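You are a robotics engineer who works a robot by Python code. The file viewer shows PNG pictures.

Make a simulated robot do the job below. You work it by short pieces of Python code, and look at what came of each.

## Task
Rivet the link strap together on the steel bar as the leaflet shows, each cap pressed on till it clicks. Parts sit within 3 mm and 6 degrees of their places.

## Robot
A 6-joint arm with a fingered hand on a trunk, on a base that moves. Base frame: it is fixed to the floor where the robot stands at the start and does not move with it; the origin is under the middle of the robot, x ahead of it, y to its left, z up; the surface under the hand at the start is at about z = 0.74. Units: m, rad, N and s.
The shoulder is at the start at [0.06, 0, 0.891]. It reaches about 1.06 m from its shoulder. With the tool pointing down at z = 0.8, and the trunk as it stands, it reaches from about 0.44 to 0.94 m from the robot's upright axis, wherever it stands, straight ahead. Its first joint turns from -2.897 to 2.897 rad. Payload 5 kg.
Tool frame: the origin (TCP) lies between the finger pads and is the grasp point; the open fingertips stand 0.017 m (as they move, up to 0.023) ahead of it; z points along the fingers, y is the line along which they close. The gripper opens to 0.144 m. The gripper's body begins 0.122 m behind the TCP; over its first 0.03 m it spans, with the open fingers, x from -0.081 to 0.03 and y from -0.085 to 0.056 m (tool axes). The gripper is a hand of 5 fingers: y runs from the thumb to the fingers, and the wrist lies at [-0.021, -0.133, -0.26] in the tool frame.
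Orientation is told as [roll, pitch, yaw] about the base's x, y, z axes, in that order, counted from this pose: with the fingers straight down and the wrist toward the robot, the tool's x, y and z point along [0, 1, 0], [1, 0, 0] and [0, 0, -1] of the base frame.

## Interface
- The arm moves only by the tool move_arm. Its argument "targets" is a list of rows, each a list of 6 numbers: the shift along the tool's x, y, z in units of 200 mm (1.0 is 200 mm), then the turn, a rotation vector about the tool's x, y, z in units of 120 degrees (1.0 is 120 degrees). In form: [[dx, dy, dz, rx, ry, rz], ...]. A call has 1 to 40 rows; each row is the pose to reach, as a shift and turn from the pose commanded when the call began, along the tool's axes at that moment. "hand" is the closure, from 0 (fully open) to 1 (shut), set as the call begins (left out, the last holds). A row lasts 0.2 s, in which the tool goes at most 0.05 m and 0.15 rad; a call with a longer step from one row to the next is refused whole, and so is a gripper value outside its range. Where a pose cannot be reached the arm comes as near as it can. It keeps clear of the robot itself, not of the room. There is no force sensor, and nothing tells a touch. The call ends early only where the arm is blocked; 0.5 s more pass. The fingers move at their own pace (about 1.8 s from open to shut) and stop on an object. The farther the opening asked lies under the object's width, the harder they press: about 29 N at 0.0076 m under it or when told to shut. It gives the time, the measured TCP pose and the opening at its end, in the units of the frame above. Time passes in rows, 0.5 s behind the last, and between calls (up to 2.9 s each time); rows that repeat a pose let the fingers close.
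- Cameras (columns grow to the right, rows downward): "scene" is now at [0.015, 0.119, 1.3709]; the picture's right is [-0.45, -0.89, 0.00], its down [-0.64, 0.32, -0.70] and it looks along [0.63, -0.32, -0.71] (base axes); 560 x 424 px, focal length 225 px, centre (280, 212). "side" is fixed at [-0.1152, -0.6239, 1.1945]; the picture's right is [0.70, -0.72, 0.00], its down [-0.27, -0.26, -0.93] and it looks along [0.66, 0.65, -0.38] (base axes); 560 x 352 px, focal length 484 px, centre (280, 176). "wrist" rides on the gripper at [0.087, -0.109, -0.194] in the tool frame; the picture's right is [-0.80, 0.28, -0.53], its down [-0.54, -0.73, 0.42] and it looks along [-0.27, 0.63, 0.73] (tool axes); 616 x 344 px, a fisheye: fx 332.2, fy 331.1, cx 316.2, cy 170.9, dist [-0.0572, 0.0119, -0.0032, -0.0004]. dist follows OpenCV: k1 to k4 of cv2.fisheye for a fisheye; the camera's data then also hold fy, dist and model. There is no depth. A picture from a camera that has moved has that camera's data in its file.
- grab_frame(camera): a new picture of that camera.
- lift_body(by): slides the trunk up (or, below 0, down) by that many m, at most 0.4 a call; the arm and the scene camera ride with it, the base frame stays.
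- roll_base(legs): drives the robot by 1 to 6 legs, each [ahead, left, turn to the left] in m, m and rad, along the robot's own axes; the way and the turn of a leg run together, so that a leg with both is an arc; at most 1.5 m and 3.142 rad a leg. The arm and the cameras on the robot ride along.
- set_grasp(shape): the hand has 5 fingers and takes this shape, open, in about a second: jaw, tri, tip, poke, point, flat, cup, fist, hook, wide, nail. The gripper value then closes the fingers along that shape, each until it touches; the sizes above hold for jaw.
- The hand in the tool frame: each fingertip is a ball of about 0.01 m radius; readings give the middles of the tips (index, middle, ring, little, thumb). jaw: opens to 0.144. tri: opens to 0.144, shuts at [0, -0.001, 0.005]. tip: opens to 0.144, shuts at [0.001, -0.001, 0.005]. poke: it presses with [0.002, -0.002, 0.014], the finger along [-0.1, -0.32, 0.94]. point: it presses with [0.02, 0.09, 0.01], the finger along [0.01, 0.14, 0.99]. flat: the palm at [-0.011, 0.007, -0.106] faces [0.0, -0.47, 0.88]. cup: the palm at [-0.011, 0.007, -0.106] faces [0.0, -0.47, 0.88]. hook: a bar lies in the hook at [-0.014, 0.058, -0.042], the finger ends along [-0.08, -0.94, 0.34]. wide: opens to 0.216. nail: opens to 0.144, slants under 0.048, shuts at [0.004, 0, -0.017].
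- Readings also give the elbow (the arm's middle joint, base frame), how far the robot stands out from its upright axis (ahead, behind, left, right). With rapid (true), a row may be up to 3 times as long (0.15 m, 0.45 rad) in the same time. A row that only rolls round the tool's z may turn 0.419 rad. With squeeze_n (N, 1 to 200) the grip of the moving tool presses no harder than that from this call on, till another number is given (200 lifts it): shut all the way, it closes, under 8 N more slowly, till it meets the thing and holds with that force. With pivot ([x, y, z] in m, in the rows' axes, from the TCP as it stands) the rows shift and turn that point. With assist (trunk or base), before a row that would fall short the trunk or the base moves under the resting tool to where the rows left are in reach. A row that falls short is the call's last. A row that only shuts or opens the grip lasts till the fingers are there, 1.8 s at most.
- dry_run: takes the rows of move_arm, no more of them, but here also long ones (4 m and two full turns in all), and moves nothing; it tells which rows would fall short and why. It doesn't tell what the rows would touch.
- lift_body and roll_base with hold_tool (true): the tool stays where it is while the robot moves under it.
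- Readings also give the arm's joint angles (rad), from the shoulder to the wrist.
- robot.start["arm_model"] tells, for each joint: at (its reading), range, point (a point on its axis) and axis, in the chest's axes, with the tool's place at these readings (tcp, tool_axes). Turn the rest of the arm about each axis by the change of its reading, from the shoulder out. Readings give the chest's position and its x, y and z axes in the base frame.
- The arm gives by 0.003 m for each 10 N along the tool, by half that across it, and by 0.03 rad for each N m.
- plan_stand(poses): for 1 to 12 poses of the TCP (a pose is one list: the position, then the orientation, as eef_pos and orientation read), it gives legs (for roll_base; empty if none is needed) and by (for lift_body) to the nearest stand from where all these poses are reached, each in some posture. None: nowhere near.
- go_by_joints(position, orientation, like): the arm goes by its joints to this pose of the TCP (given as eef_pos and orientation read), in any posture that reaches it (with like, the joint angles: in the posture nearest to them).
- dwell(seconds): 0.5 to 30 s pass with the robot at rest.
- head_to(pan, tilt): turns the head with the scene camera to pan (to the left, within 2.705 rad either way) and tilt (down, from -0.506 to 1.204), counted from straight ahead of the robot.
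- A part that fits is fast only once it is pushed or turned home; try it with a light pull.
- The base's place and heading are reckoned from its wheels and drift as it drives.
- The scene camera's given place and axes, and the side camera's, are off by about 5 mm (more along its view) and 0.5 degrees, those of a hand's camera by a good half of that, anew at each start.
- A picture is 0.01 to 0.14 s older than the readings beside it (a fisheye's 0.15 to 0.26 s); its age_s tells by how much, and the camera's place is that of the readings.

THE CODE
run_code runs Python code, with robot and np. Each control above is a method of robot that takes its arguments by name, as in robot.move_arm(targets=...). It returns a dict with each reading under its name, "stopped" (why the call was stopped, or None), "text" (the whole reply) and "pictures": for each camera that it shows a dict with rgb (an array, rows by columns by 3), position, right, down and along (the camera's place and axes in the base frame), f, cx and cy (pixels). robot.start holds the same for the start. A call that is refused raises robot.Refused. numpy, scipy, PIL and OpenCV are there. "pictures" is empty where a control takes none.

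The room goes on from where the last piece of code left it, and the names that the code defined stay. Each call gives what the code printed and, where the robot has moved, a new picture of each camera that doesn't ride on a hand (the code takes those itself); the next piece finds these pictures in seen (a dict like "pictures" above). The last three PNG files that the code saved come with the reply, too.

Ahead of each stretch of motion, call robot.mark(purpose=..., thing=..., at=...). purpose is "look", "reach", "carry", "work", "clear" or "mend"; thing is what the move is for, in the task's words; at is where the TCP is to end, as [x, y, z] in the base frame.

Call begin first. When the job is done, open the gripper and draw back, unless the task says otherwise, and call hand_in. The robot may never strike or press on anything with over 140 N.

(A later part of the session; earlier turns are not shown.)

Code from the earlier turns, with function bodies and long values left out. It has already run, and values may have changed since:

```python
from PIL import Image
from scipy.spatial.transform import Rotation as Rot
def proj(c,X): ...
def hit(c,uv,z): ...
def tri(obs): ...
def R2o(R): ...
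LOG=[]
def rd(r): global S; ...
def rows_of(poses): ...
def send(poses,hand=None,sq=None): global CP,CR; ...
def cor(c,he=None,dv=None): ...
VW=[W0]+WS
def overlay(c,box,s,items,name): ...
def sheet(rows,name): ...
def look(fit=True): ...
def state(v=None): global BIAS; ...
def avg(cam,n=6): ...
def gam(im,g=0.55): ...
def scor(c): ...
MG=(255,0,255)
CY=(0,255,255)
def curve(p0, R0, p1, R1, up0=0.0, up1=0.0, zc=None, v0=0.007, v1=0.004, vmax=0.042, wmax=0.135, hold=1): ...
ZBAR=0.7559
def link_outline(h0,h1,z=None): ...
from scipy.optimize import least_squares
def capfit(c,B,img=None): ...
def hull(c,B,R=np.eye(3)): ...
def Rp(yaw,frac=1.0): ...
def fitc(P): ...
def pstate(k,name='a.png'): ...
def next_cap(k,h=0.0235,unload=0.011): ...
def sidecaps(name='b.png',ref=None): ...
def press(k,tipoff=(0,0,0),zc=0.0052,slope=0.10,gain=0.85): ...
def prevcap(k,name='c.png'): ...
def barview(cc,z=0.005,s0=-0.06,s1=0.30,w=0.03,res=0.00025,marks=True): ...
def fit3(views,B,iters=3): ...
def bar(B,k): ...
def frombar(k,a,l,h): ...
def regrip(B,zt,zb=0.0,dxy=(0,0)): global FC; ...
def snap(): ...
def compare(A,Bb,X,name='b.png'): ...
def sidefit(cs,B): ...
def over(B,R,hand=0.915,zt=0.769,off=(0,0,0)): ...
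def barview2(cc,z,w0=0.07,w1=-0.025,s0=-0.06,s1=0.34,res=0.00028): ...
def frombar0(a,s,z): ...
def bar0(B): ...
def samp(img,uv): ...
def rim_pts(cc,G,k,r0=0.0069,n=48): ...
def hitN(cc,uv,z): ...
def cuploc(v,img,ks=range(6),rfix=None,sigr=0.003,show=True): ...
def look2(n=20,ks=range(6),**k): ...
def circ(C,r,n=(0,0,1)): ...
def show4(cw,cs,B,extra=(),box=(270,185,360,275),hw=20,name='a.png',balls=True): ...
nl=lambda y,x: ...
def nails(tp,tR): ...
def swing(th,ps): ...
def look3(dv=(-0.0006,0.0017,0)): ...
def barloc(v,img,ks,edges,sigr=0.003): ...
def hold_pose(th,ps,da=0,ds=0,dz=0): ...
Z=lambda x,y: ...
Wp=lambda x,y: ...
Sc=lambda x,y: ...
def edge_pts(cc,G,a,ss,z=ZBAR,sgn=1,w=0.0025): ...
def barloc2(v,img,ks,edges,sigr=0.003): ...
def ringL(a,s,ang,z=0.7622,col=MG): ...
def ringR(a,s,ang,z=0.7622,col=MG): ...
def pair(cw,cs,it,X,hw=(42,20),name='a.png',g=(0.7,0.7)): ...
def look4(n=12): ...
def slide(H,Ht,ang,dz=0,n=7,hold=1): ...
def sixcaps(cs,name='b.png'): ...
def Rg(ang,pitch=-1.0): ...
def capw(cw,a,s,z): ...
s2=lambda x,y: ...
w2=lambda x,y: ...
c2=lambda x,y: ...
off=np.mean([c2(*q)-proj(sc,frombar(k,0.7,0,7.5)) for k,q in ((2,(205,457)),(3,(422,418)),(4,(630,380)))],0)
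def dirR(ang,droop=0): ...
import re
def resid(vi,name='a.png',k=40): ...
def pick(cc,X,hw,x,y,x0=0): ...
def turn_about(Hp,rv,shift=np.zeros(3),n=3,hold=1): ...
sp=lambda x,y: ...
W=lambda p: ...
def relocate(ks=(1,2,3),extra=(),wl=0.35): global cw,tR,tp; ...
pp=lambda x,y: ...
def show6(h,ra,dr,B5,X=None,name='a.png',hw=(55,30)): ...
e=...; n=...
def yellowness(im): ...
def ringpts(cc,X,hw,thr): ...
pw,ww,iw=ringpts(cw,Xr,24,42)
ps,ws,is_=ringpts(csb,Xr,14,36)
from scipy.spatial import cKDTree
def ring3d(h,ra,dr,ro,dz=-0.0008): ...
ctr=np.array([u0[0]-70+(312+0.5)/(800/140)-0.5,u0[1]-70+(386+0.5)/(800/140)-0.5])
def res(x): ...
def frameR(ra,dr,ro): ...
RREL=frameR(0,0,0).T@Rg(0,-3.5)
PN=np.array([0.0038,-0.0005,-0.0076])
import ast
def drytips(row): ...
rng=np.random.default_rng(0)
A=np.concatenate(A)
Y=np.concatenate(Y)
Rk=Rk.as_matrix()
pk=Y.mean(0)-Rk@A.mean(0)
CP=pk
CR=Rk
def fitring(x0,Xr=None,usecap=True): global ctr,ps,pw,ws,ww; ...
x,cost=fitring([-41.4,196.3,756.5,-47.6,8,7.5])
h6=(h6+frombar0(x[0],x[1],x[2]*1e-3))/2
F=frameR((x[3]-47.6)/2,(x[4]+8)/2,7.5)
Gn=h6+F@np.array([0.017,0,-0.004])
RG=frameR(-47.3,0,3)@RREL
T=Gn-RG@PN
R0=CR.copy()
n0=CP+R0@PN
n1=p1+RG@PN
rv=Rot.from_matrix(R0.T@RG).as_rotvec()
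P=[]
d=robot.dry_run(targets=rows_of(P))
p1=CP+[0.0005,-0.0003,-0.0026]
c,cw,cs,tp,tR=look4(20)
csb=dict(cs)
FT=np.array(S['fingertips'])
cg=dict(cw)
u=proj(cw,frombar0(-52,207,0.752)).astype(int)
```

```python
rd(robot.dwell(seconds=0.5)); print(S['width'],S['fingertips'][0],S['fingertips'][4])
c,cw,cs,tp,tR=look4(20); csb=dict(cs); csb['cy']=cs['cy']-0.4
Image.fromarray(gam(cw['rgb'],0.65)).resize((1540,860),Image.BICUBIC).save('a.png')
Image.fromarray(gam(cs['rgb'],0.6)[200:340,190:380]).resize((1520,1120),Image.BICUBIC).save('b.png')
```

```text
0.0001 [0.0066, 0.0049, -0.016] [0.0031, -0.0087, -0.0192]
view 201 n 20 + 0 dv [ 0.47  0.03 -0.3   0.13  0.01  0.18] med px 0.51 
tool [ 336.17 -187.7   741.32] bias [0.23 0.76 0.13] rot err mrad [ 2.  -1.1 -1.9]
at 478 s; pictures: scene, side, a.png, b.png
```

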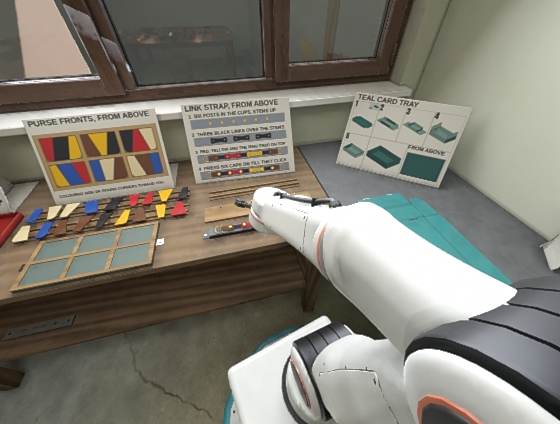

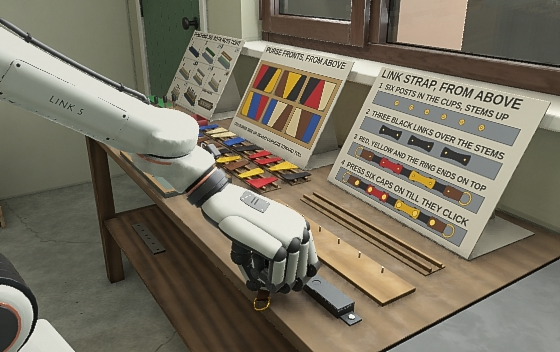

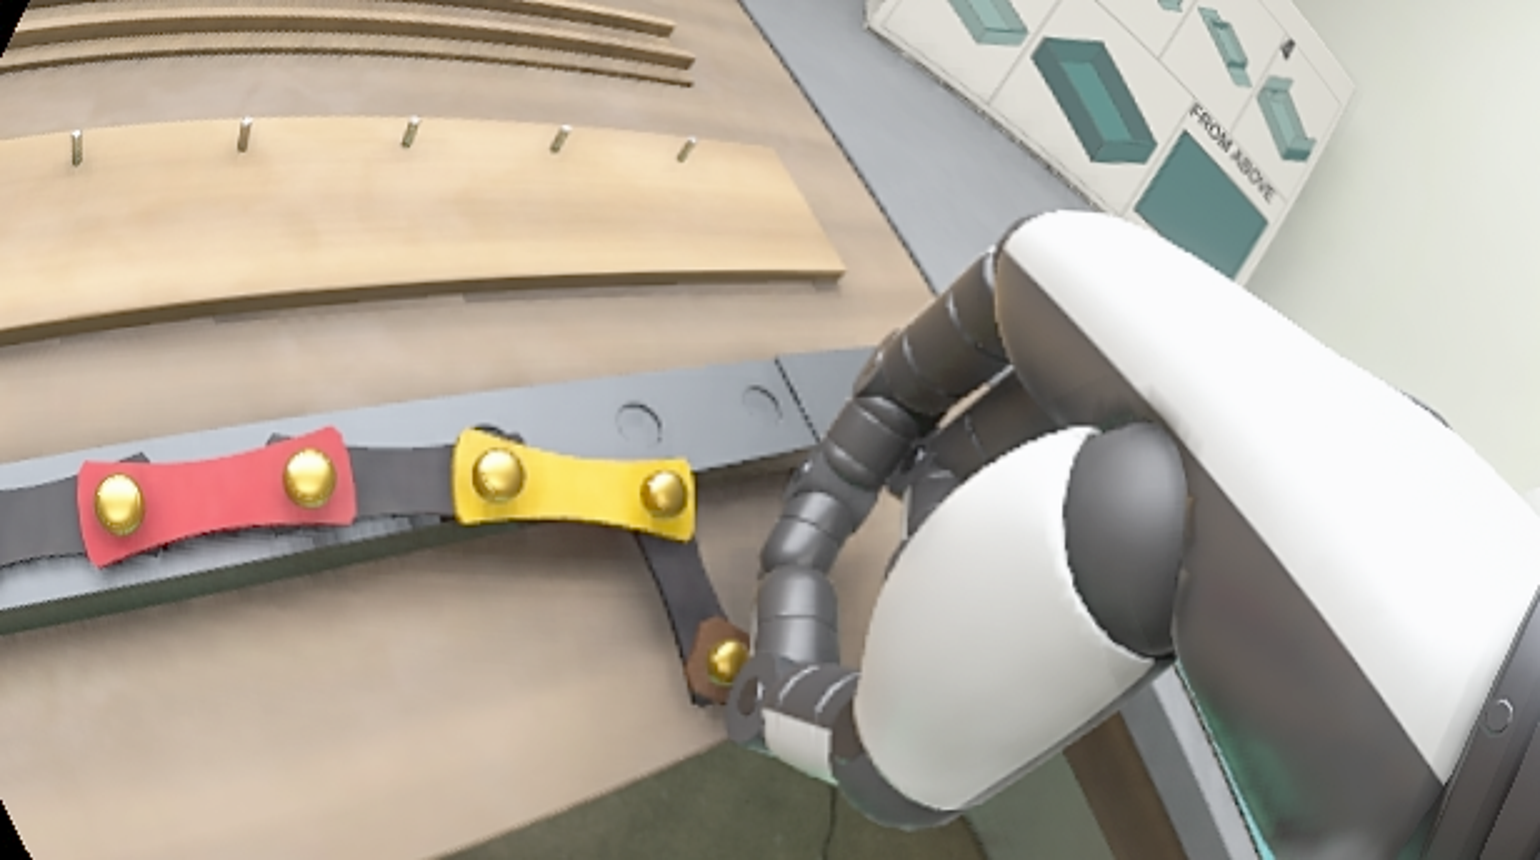

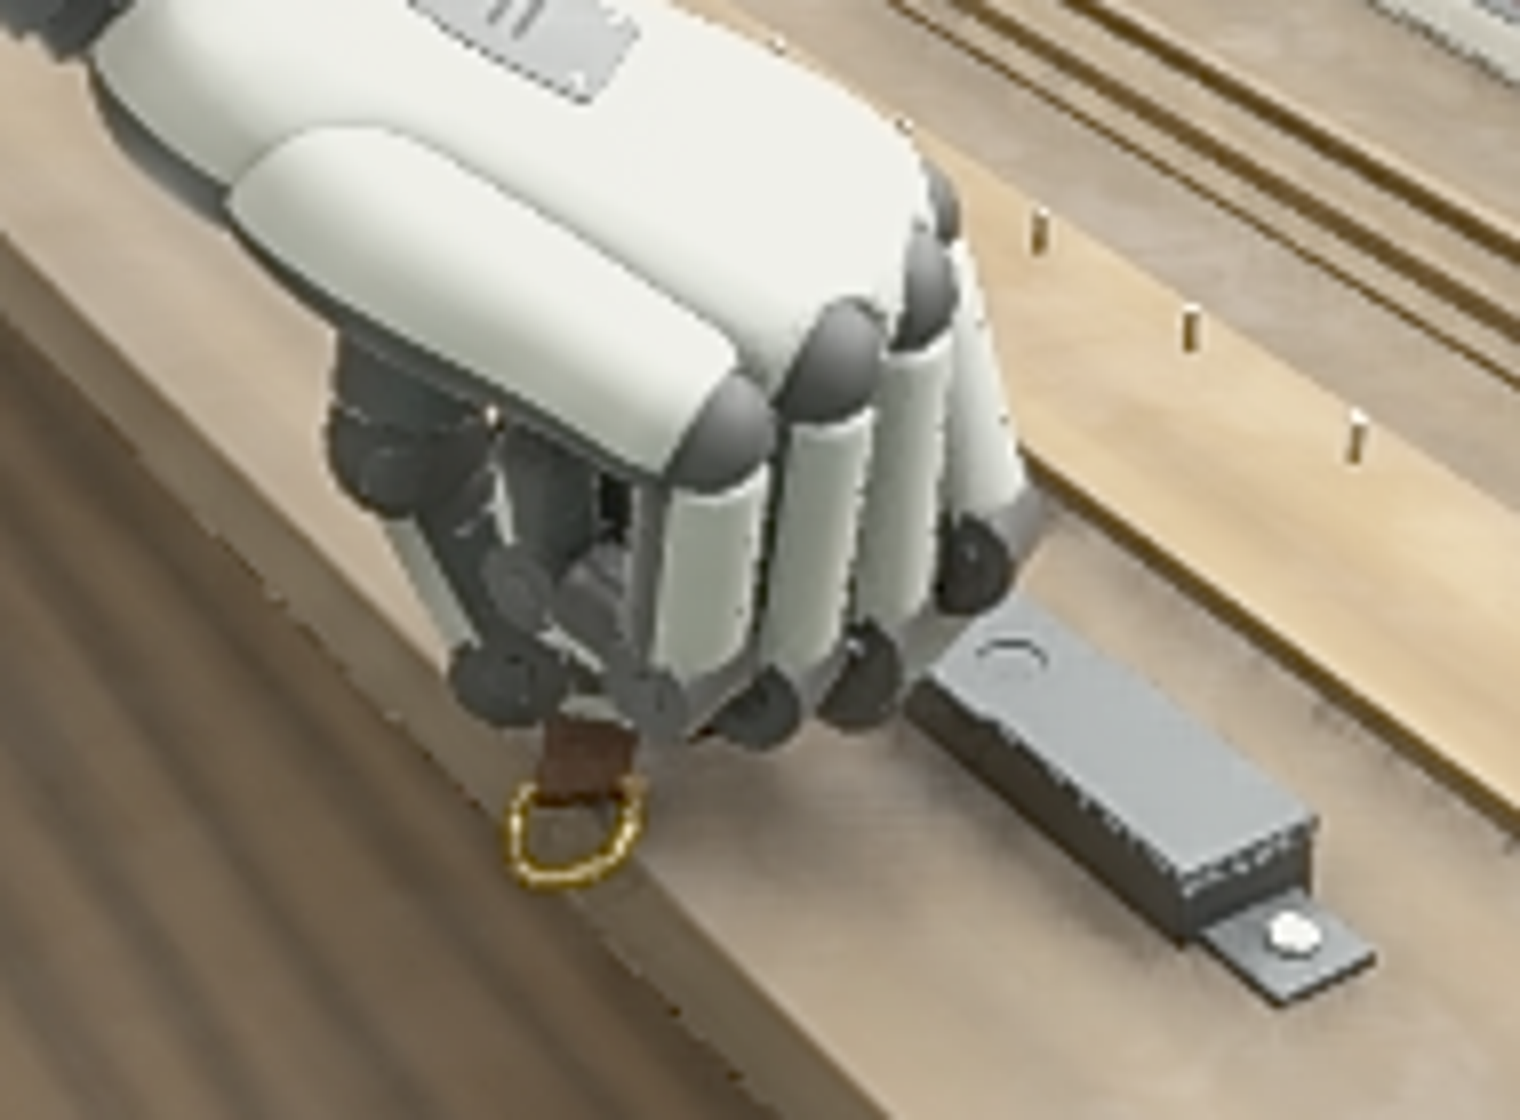

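```python
cw['rgb']=avg('wrist',30)['rgb']
def capc(cc,uv,r=16,thr=38):
    X=hit(cc,np.array(uv,float),0.76); pc,wc,_=ringpts(cc,X,r,thr); return pc
g25=lambda x,y:np.array([(x+0.5)/2.5-0.5,(y+0.5)/2.5-0.5])
for k,(q,zs) in {1:((121,504),(0.7609,)),2:((311,479),(0.7609,0.7627)),3:((499,474),(0.7615,0.7635,0.7655)),4:((664,492),(0.757,0.760,0.763)),5:((727,661),(0.749,0.751,0.753))}.items():
    for z in zs:
        B=hit(cw,g25(*q),z+0.002)-[0,0,0.002]
        if k<5:
            for i in range(3): B,n,e=capfit(cw,B)
        print(k+1,bar0(B),(n,e) if k<5 else '')
print('table edge',[bar0(hit(cw,g25(*q),0.744)) for q in ((440,857),(725,742))])
sc=avg('scene',20); scb=dict(sc); scb['cx']=sc['cx']+off[0]; scb['cy']=sc['cy']+off[1]
u=proj(sc,frombar0(-15,100,0.757)).astype(int); Image.fromarray(gam(sc['rgb'],0.7)[u[1]-25:u[1]+25,u[0]-50:u[0]+50]).resize((1400,700),Image.BICUBIC).save('a.png')
for ang in (-80,-88,-95):
    R=frameR(ang,8,0)@RREL; T=frombar0(-42,177,0.750)-R@PN
    print(ang,robot.dry_run(targets=rows_of([(CP+[0,0,0.02],CR),(T+[0,0,0.02],R),(T,R)]))['text'][:300].replace('\n',' '))
```

```text
2 [ -1.1  43.1 760.9] (40, 0.24)
3 [ -2.47  87.59 760.9 ] (40, 0.36)
3 [ -3.29  87.31 762.7 ] (40, 0.34)
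4 [ -9.67 131.27 761.5 ] (39, 0.27)
4 [-10.5  130.36 763.5 ] (40, 0.25)
4 [-11.28 129.47 765.5 ] (40, 0.26)
5 [-20.71 175.44 757.  ] (36, 0.3)
5 [-21.66 173.37 760.  ] (36, 0.27)
5 [-22.64 171.29 763.  ] (35, 0.26)
6 [-65.06 177.06 749.  ] 
6 [-65.22 175.65 751.  ] 
6 [-65.38 174.23 753.  ] 
table edge [array([-83.67,  91.17, 744.  ]), array([-83.76, 170.4 , 744.  ])]
-80 every row is in reach fingertips at the last pose, as now bent (base frame): [[0.355, -0.164, 0.759], [0.328, -0.149, 0.822], [0.303, -0.145, 0.828], [0.286, -0.142, 0.833], [0.352, -0.149, 0.76]]
-88 every row is in reach fingertips at the last pose, as now bent (base frame): [[0.354, -0.164, 0.759], [0.33, -0.146, 0.822], [0.306, -0.138, 0.828], [0.289, -0.133, 0.833], [0.353, -0.149, 0.76]]
-95 every row is in reach fingertips at the last pose, as now bent (base frame): [[0.353, -0.164, 0.759], [0.332, -0.143, 0.822], [0.309, -0.133, 0.828], [0.292, -0.125, 0.833], [0.355, -0.149, 0.76]]
at 478 s; pictures: scene, side, a.png
```

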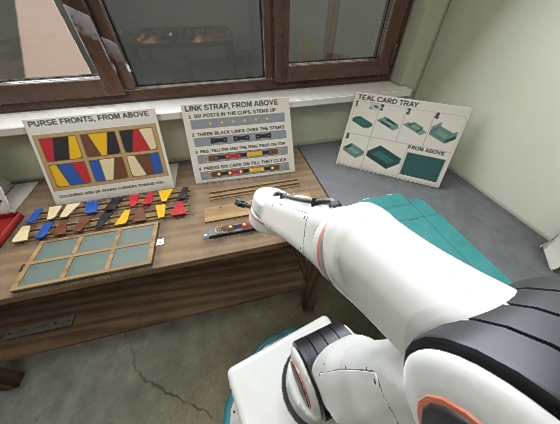

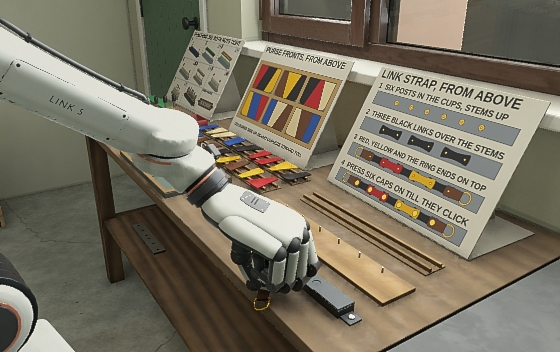

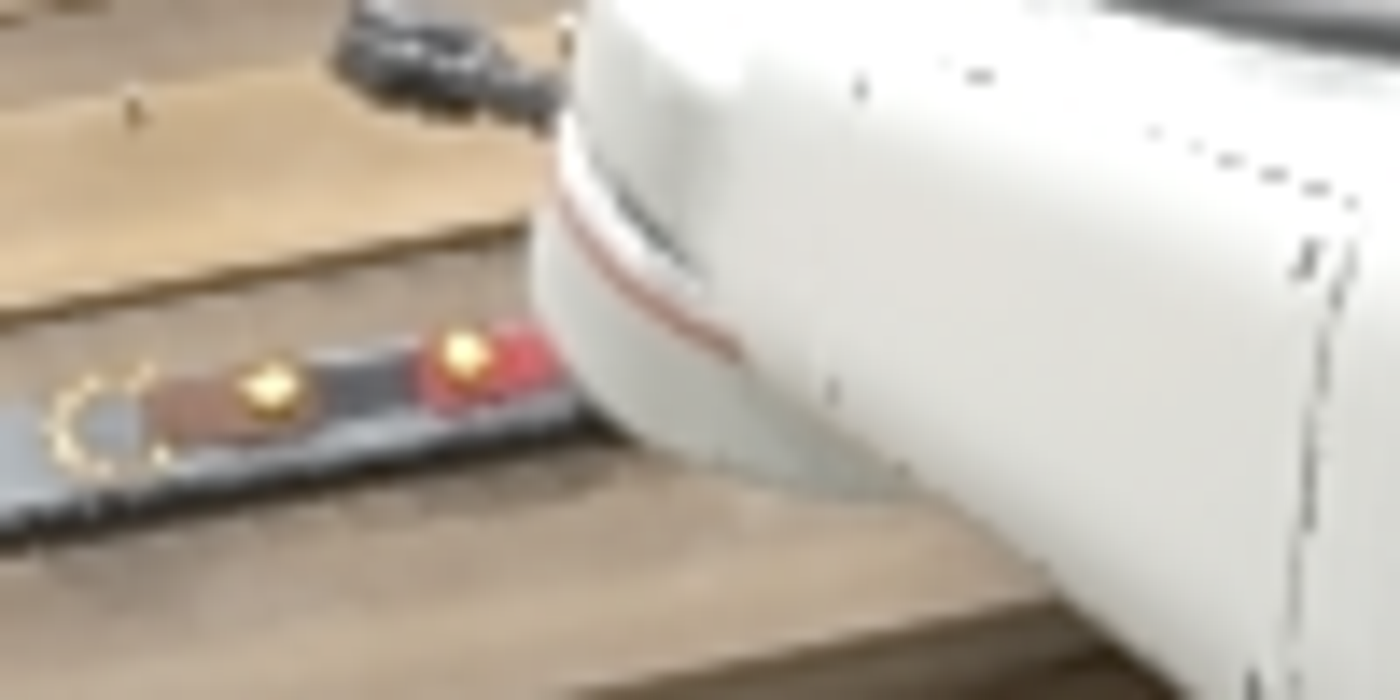

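```python
RREL=frameR(0,0,0).T@Rg(0,-6.0); PN=np.array([0.0038,-0.0007,-0.0078])
RG=frameR(-88,8,0)@RREL; Gn=frombar0(-43.3,174.8,0.7495); T=Gn+[0,0,0.011]-RG@PN
p0=CP.copy(); R0=CR.copy(); a=p0+[0,0,0.012]
P=curve(a,R0,T,RG,up0=0.007,up1=0.010,zc=0.768,v0=0.008,v1=0.004,hold=2); print(len(P),[round(float((p+R@PN)[2]),4) for p,R in P])
d=robot.dry_run(targets=rows_of([(a,R0)]+P)); print(d['text'][:60])
if d['text'].startswith('every'):
    robot.mark(purpose='mend',thing='black link',at=[float(x) for x in T])
    send([(p0+[0,0,0.005],R0),(a,R0)])
    send(P,hand=0.865,sq=5); print(S['text'].split('joint angles')[1][:60])
    c,cw,cs,tp,tR=look4(20); csb=dict(cs); csb['cy']=cs['cy']-0.4
    cg=dict(cw); cg['rgb']=gam(cw['rgb'],0.65)
    BARIT=[(circ(frombar(k,0,0,0),0.0063),CY) for k in (3,4,5)]+[(np.array([frombar0(a_,s,ZBAR) for s in np.linspace(0,238,30)]),CY) for a_ in (-16,16)]+[(np.array([frombar0(a_,238,ZBAR) for a_ in (-16,16)]),CY)]
    overlay(cg,(0,0,616,344),2.5,BARIT,'a.png')
    Image.fromarray(gam(cs['rgb'],0.6)[200:340,190:380]).resize((1520,1120),Image.BICUBIC).save('b.png')
```

```text
10 [0.7703, 0.7729, 0.774, 0.7743, 0.774, 0.7728, 0.7658, 0.7605, 0.7605, 0.7605]
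every row is in reach
fingertips at the last pose, as now be
t 478.6 cmd [ 0.3359 -0.1885  0.7532] meas-cmd mm [0.8 0.1 0.7] ori [0.003, -0.115, -1.053] cmd [ 0.    -0.113 -1.053] w 0.0001  
t 480.8 cmd [ 0.3504 -0.1576  0.7524] meas-cmd mm [-0.3  1.3 -1.8] ori [0.136, -0.107, -1.775] cmd [ 0.14  -0.104 -1.778] w 0.0192  
: [-0.143, -0.105, 0.0, 2.292, -1.225, 1.487, 1.904]
elbow: 
view 202 n 47 + 0 dv [-0.12 -0.89 -1.03  0.51  1.11  0.79] med px 0.85 
tool [ 348.18 -157.15  751.27] bias [-2.27  0.44 -1.1 ] rot err mrad [-0.3  4.9  1.6]
at 481 s; pictures: scene, side, a.png, b.png
```

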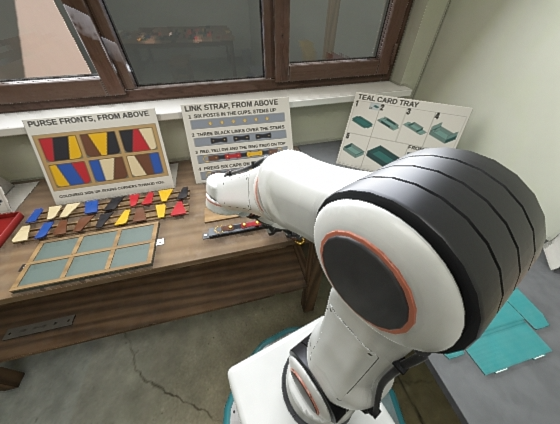

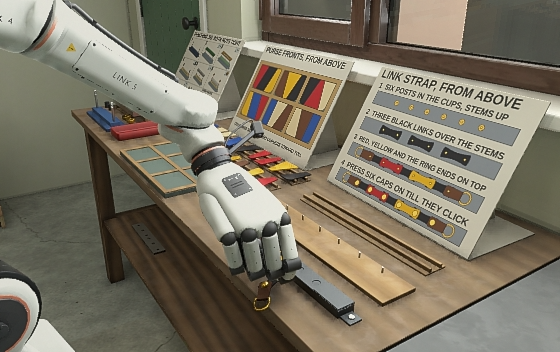

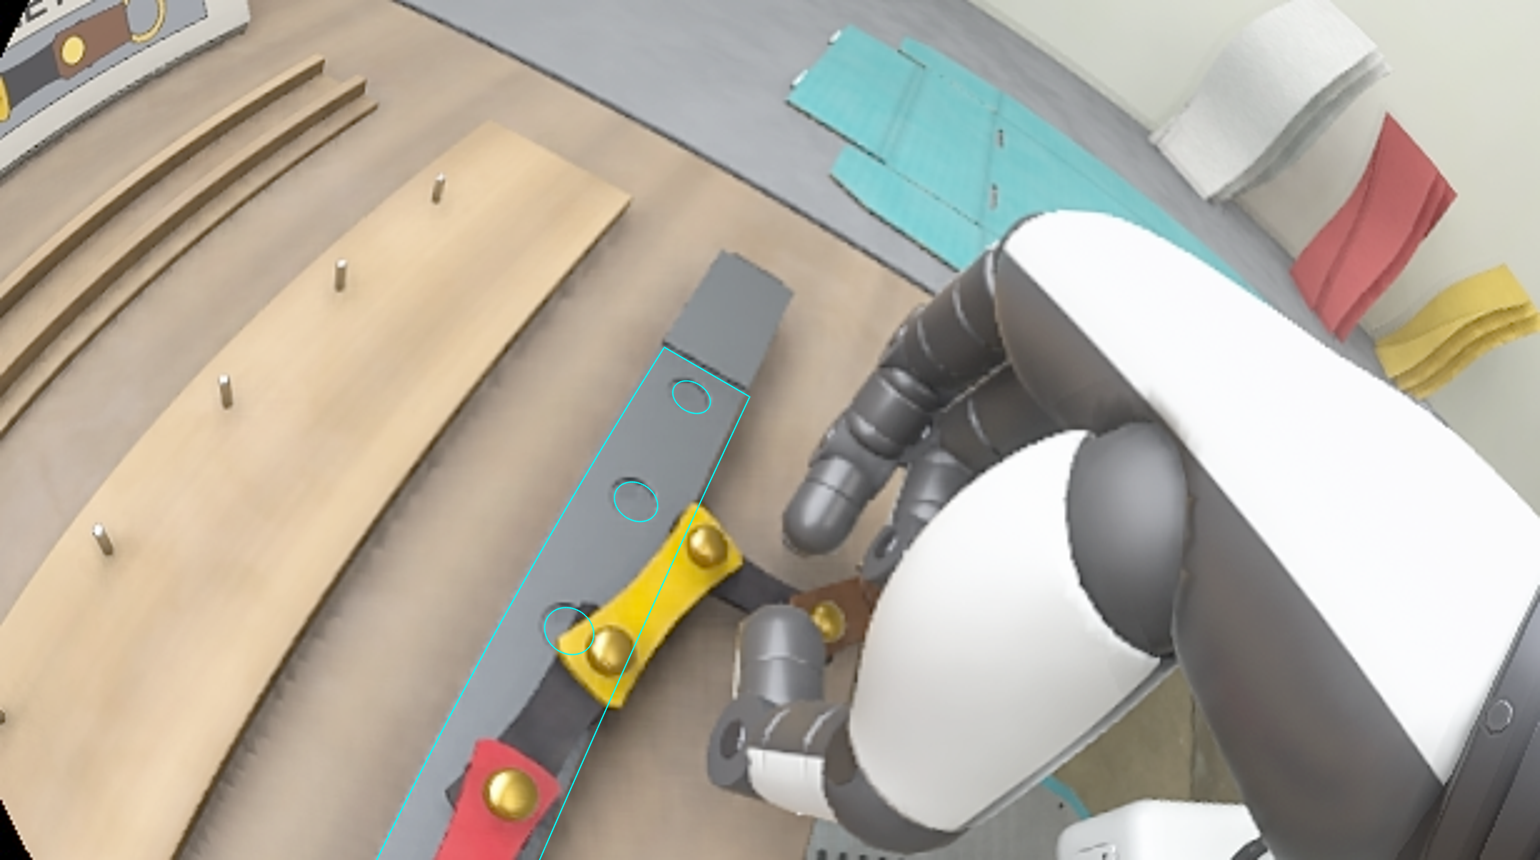

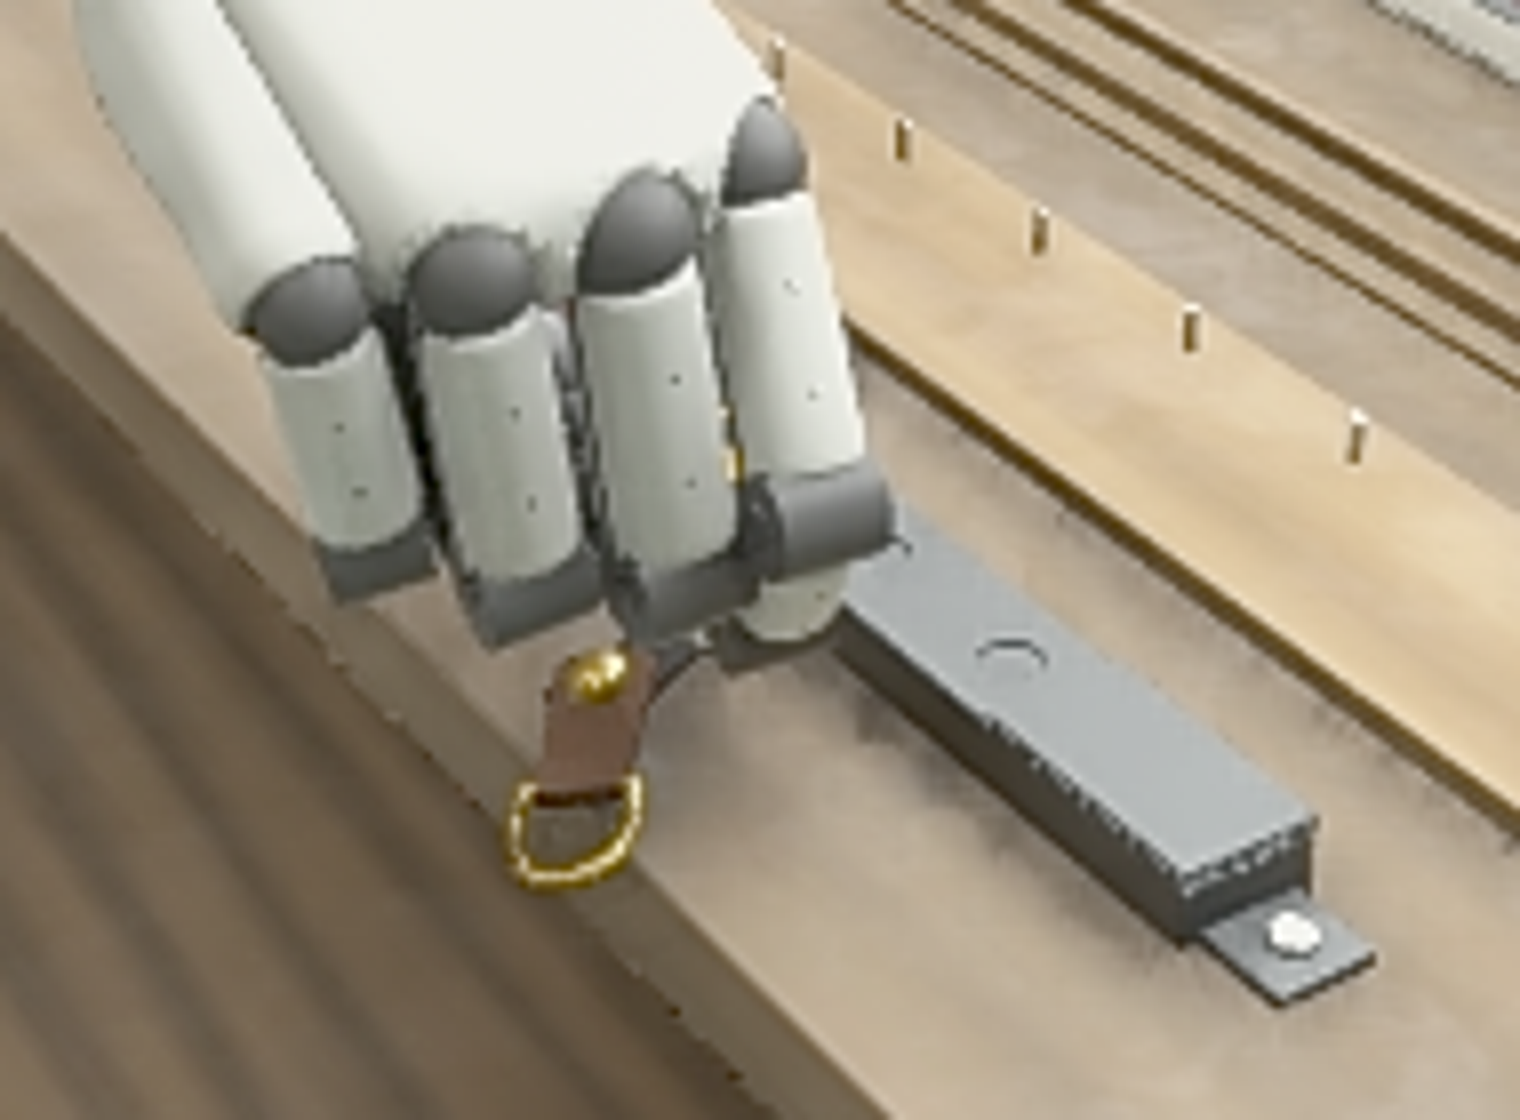

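```python
v1=dict(cor(VW[201])); v1['rgb']=VW[201]['rgb']
it=[(circ(frombar(k,0,0,0),0.0063),CY) for k in (4,5)]+[(circ(frombar(k,0,0,-1.8),0.0063),(255,255,0)) for k in (4,5)]+[(np.array([frombar0(a_,s,ZBAR) for s in np.linspace(150,238,30)]),CY) for a_ in (-16,16)]+[(np.array([frombar0(a_,238,z) for a_ in (-16,16)]),CY) for z in (ZBAR,ZBAR+.0025)]
r=[]
for cc in (v1,cw):
    cg=dict(cc); cg['rgb']=gam(cc['rgb'],0.8); u=proj(cc,frombar0(0,207,ZBAR)).astype(int); r.append(overlay(cg,(u[0]-46,u[1]-46,u[0]+46,u[1]+46),10,it,None))
sheet([r],'a.png')
TR={}
for k,q1,q2 in ((2,(311,479),(512,793)),(3,(499,474),(610,650)),(4,(664,492),(707,545)),(5,(727,661),(826,620))):
    X,e=tri([(v1,g25(*q1)),(cw,g25(*q2))]); B=X-[0,0,0.002]
    if k<5: B=fit3([(v1,1),(cw,1)],B)
    TR[k]=B; print(k+1,'rough',bar0(X-[0,0,0.002]),'fit',bar0(B),np.round(e,2).tolist())
sp=np.array([190+(598+0.5)/8-0.5,200+(675+0.5)/8-0.5])
X,e=tri([(csb,sp),(cw,g25(826,620))]); print('cap6 side+wrist',bar0(X-[0,0,.002]),e)
print([np.linalg.norm(TR[k+1]-TR[k]) for k in (2,3,4)])
```

```text
3 rough [ -3.86  87.62 763.38] fit [ -3.62  87.36 763.41] [[0.23, -0.08], [-0.09, 0.22]]
4 rough [-10.11 130.76 763.38] fit [-10.33 130.66 763.74] [[0.12, -0.05], [-0.05, 0.11]]
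5 rough [-21.66 172.75 761.31] fit [-21.81 173.2  760.9 ] [[0.37, -0.15], [-0.19, 0.32]]
6 rough [-64.95 178.54 747.68] fit [-64.95 178.54 747.68] [[0.64, -0.27], [-0.3, 0.52]]
cap6 side+wrist [-65.32 178.89 747.7 ] [array([ 0.2 , -0.01]), array([0.26, 0.34])]
[np.float64(0.04381357095792429), np.float64(0.0441576344913513), np.float64(0.04543214645584385)]
at 481 s; pictures: a.png
```

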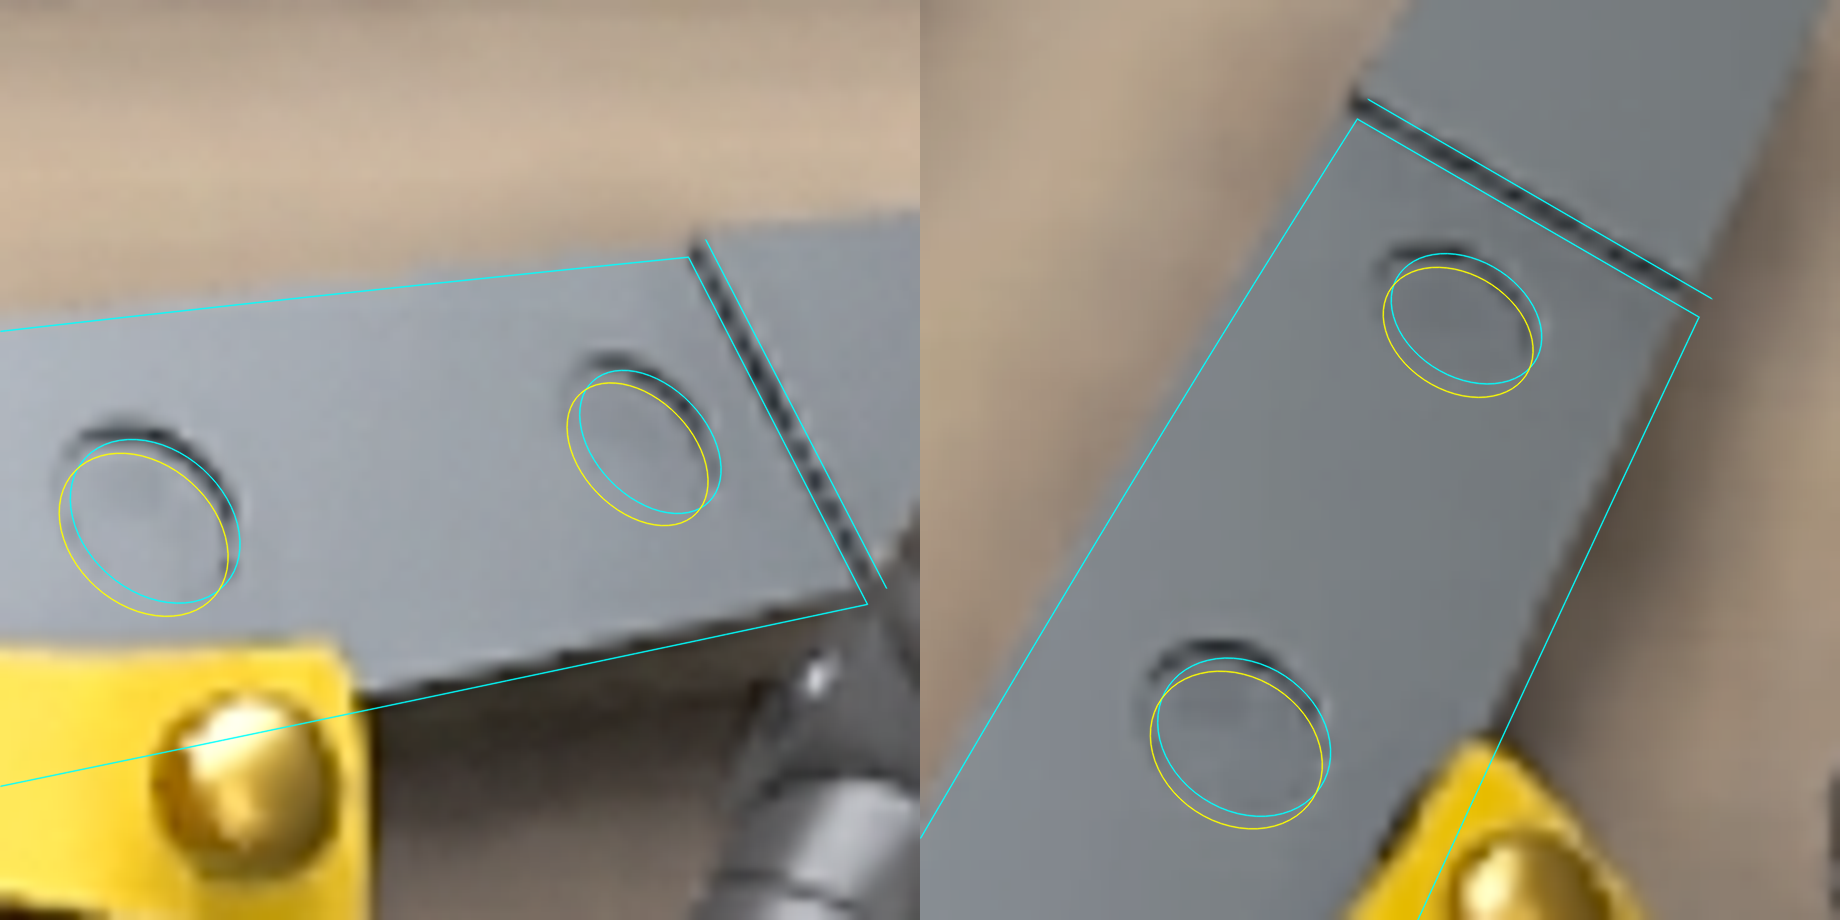

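```python
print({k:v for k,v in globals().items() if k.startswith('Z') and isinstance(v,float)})
C0=frombar0(-42.1,175.9,0.7521); F0=frameR(-82.8,17,0)
RREL=frameR(0,0,0).T@Rg(0,-7.0); RG=frameR(-82.8,13,0)@RREL
Gn=C0+F0@np.array([0,0,-0.004]); T=Gn-RG@PN; b=tp-CP; p1=T-b*[0.8,0.8,0.5]
R0=CR.copy(); n0=CP+R0@PN; n1=p1+RG@PN; print('shift',np.round((n1-n0)*1000,1)); rv=Rot.from_matrix(R0.T@RG).as_rotvec(); P=[]
for u,fz in ((0.6,0.1),(1,0.35),(1,0.7),(1,0.93),(1,1),(1,1),(1,1)):
    R=R0@Rot.from_rotvec(rv*u).as_matrix(); P.append((n0+(n1-n0)*[u,u,fz]-R@PN,R))
d=robot.dry_run(targets=rows_of(P)); print(d['text'][:250])
if d['text'].startswith('every'):
    robot.mark(purpose='mend',thing='black link',at=[float(x) for x in p1])
    send(P)
    c,cw,cs,tp,tR=look4(20); csb=dict(cs); csb['cy']=cs['cy']-0.4
    FT=np.array(S['fingertips']); print(FT[0],FT[4],'balls',bar0(tp+tR@FT[0]),bar0(tp+tR@FT[4]),'nail mid',bar0(tp+tR@PN),'want',bar0(Gn))
    for k in (3,4):
        B=TR[k]
        for i in range(3): B,n,e=capfit(cw,B)
        print(k+1,bar0(B),bar0(TR[k]))
    it=[(link_outline(C0-F0[:,0]*0.0225,C0+F0[:,0]*0.0225),(0,255,0))]+nails(tp,tR)+[(hull(cw,TR[4]),MG),(hull(cw,TR[5]),MG)]
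    pair(cw,csb,it,C0,hw=(46,26),g=(0.6,0.6))
```

```text
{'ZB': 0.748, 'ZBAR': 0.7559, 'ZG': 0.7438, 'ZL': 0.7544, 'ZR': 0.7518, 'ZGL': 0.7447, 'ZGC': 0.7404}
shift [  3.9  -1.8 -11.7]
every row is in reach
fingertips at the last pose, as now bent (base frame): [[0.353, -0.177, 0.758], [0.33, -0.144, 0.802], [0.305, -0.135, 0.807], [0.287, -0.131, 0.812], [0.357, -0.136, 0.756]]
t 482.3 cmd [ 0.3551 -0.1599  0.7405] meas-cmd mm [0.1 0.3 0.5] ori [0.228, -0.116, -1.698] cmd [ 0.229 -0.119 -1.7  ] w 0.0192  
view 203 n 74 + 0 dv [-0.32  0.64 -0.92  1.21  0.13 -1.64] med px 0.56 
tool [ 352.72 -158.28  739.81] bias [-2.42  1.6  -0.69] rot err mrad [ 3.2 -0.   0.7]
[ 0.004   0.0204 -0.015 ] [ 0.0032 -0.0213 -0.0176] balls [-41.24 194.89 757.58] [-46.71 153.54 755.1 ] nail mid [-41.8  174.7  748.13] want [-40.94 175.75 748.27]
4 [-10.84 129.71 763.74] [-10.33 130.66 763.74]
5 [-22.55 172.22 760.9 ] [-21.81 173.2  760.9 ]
at 482 s; pictures: scene, side, a.png
```

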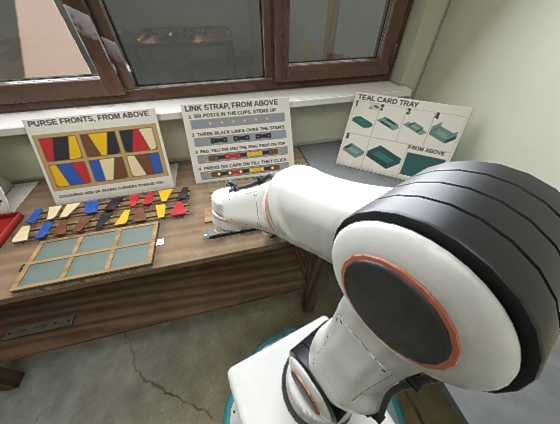

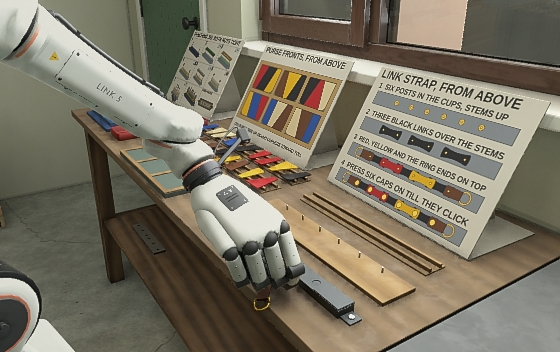

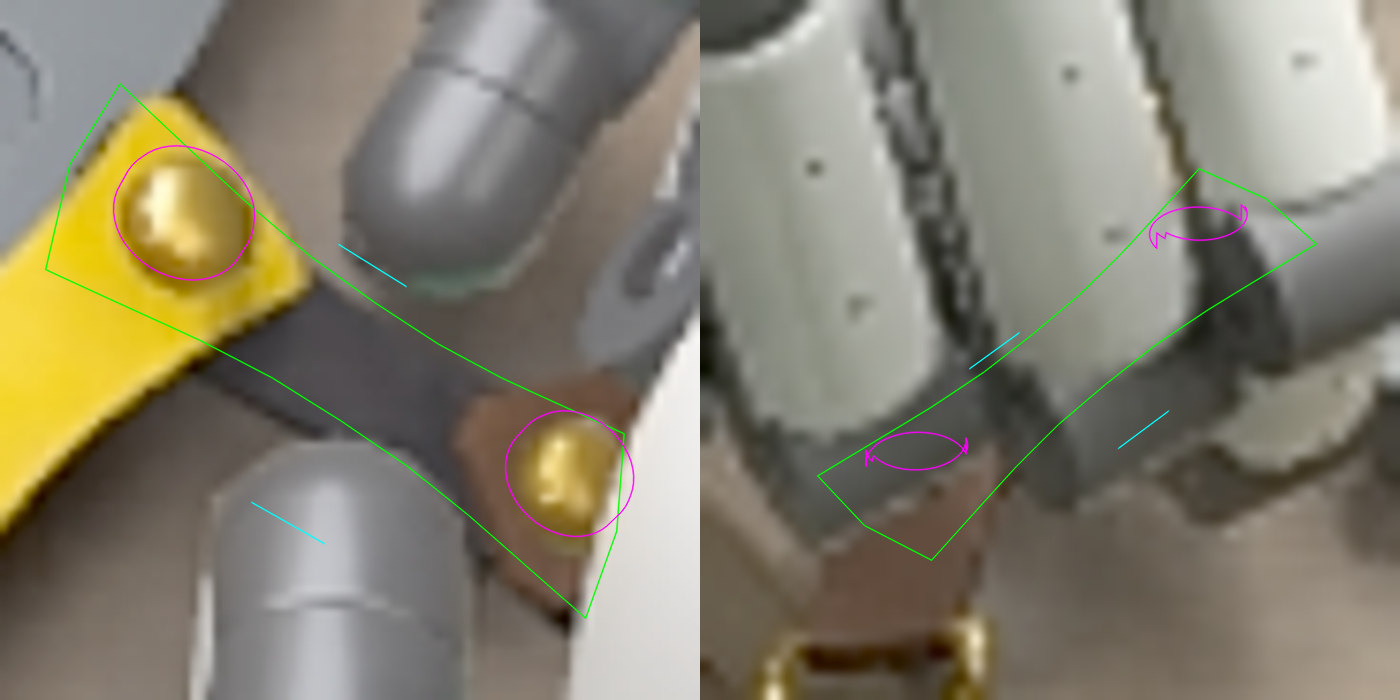

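```python
b=tp-CP
pg=CP+F0[:,0]*0.0005; Rg0=CR.copy(); Ng=pg+b+Rg0@PN      # true nail middle at the grip
Cg=frombar0(-42.8,174.9,0.7521); dal=(Ng-Cg)@F0[:,0]; print('nail along link',dal*1000)
Rhl=F0.T@Rg0
def handpose(r5xy,head,droop,zn,bias,roll=0):
    Fk=frameR(head,droop,roll); N=frombar0(r5xy[0],r5xy[1],0)+Fk[:,0]*(0.0225+dal)-Fk[:,2]*0.005; N[2]=zn; R=Fk@Rhl
    return (N-R@PN-bias,R)
# r5 (cap base) now, as the hand sees it
r5g=Ng-F0[:,0]*(0.0225+dal)+F0[:,2]*0.005; a5,s5,_=bar0(r5g); print(a5,s5)
sm=lambda u:3*u*u-2*u**3
LIFT=[]
for u in (0.15,0.4,0.7,1.0):
    LIFT.append(handpose((a5+2*u,s5+1*u),-82.8,17-19*u,Ng[2]+(0.7632-Ng[2])*u,b))
bend=np.array([-0.0007,-0.0001,-0.0002])
SW=[]; n=12
for i in range(1,n+1):
    u=i/n; f=np.interp(u,[0,1/12,2/12,10/12,11/12,1],[0,0.05,0.14,0.90,0.97,1]); g_=sm(min(1,u*1.25))
    SW.append(handpose((a5+2+(0.5-a5-2)*g_,s5+1+(180.3-s5-1)*g_),-82.8*(1-f),-2,0.7632,b+(bend-b)*u,roll=-2.0*u))
for zn,dr in ((0.7605,-1.2),(0.7582,-0.4),(0.7572,0),(0.7572,0)): SW.append(handpose((0.5,180.3),0,dr,zn,bend,roll=-2.0))
print('end ori',R2o(SW[-1][1]),SW[-1][0],'max turn',max(np.linalg.norm(Rot.from_matrix(p[1].T@q[1]).as_rotvec()) for p,q in zip([(pg,Rg0)]+LIFT+SW,LIFT+SW)))
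d=robot.dry_run(targets=rows_of(LIFT+SW)); print(d['text'][:400])
```

```text
nail along link 0.6918935617018819
-21.73 172.14
end ori [-0.0700357  -0.08696865 -0.2190574 ] [ 0.39047845 -0.19884412  0.74997424] max turn 0.13721683088285225
every row is in reach
fingertips at the last pose, as now bent (base frame): [[0.41, -0.197, 0.766], [0.378, -0.203, 0.817], [0.367, -0.224, 0.83], [0.362, -0.238, 0.84], [0.369, -0.189, 0.766]]
at 482 s; pictures: scene, side
```

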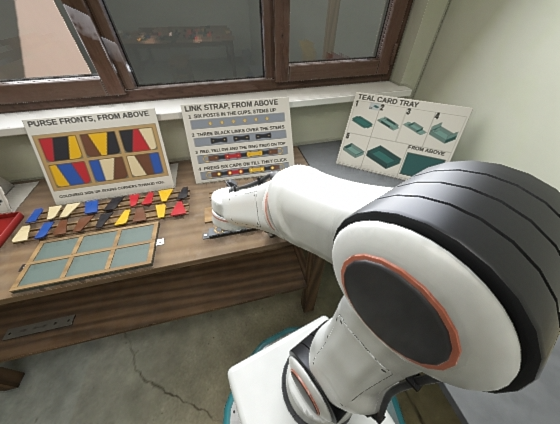

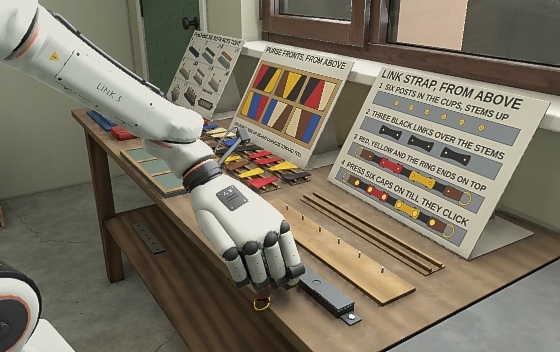

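```python
robot.mark(purpose='mend',thing='black link',at=[float(x) for x in SW[-1][0]])
r=send([(pg,Rg0)],hand=1.0,sq=4); print(r['fingertips'][0],r['fingertips'][4])
if r['width']>0.003:
    r=send(LIFT); print(r['fingertips'][0],r['fingertips'][4]); w1=robot.grab_frame(camera='wrist')['pictures']['wrist']['rgb']; Image.fromarray(gam(w1,0.6)[130:330,190:420]).resize((1150,1000),Image.BICUBIC).save('c.png')
    if r['width']>0.0028 and not r['stopped']:
        r=send(SW); print(r['fingertips'][0],r['fingertips'][4])
c=look(); tp,tR=state(); cw=dict(cor(c)); cs=scor(robot.grab_frame(camera='side')['pictures']['side']); csb=dict(cs); csb['cy']=cs['cy']-0.4
cg=dict(cw); cg['rgb']=gam(cw['rgb'],0.65); overlay(cg,(0,0,616,344),2.5,BARIT,'a.png')
Image.fromarray(gam(cs['rgb'],0.6)[200:340,190:380]).resize((1520,1120),Image.BICUBIC).save('b.png')
```

```text
t 483.4 cmd [ 0.3547 -0.1598  0.7404] meas-cmd mm [-0.6  0.6  1. ] ori [0.228, -0.116, -1.698] cmd [ 0.229 -0.119 -1.7  ] w 0.0039  
[0.0046, 0.0123, -0.0156] [0.0028, -0.0113, -0.0176]
t 484.8 cmd [ 0.3512 -0.1607  0.7567] meas-cmd mm [-0.7  2.1  0.5] ori [-0.109, -0.117, -1.656] cmd [-0.106 -0.122 -1.66 ] w 0.0  
[0.005, 0.0092, -0.0173] [0.0028, -0.0076, -0.0185]
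view 204 n 14 + 0 dv [ 0.75  0.64 -0.11  0.19 -0.53  0.28] med px 1.57 
tool [ 350.92 -158.46  755.69] bias [-0.26  2.25 -0.99] rot err mrad [4.8 0.4 2.4]
at 485 s; pictures: scene, side, c.png, a.png, b.png
```

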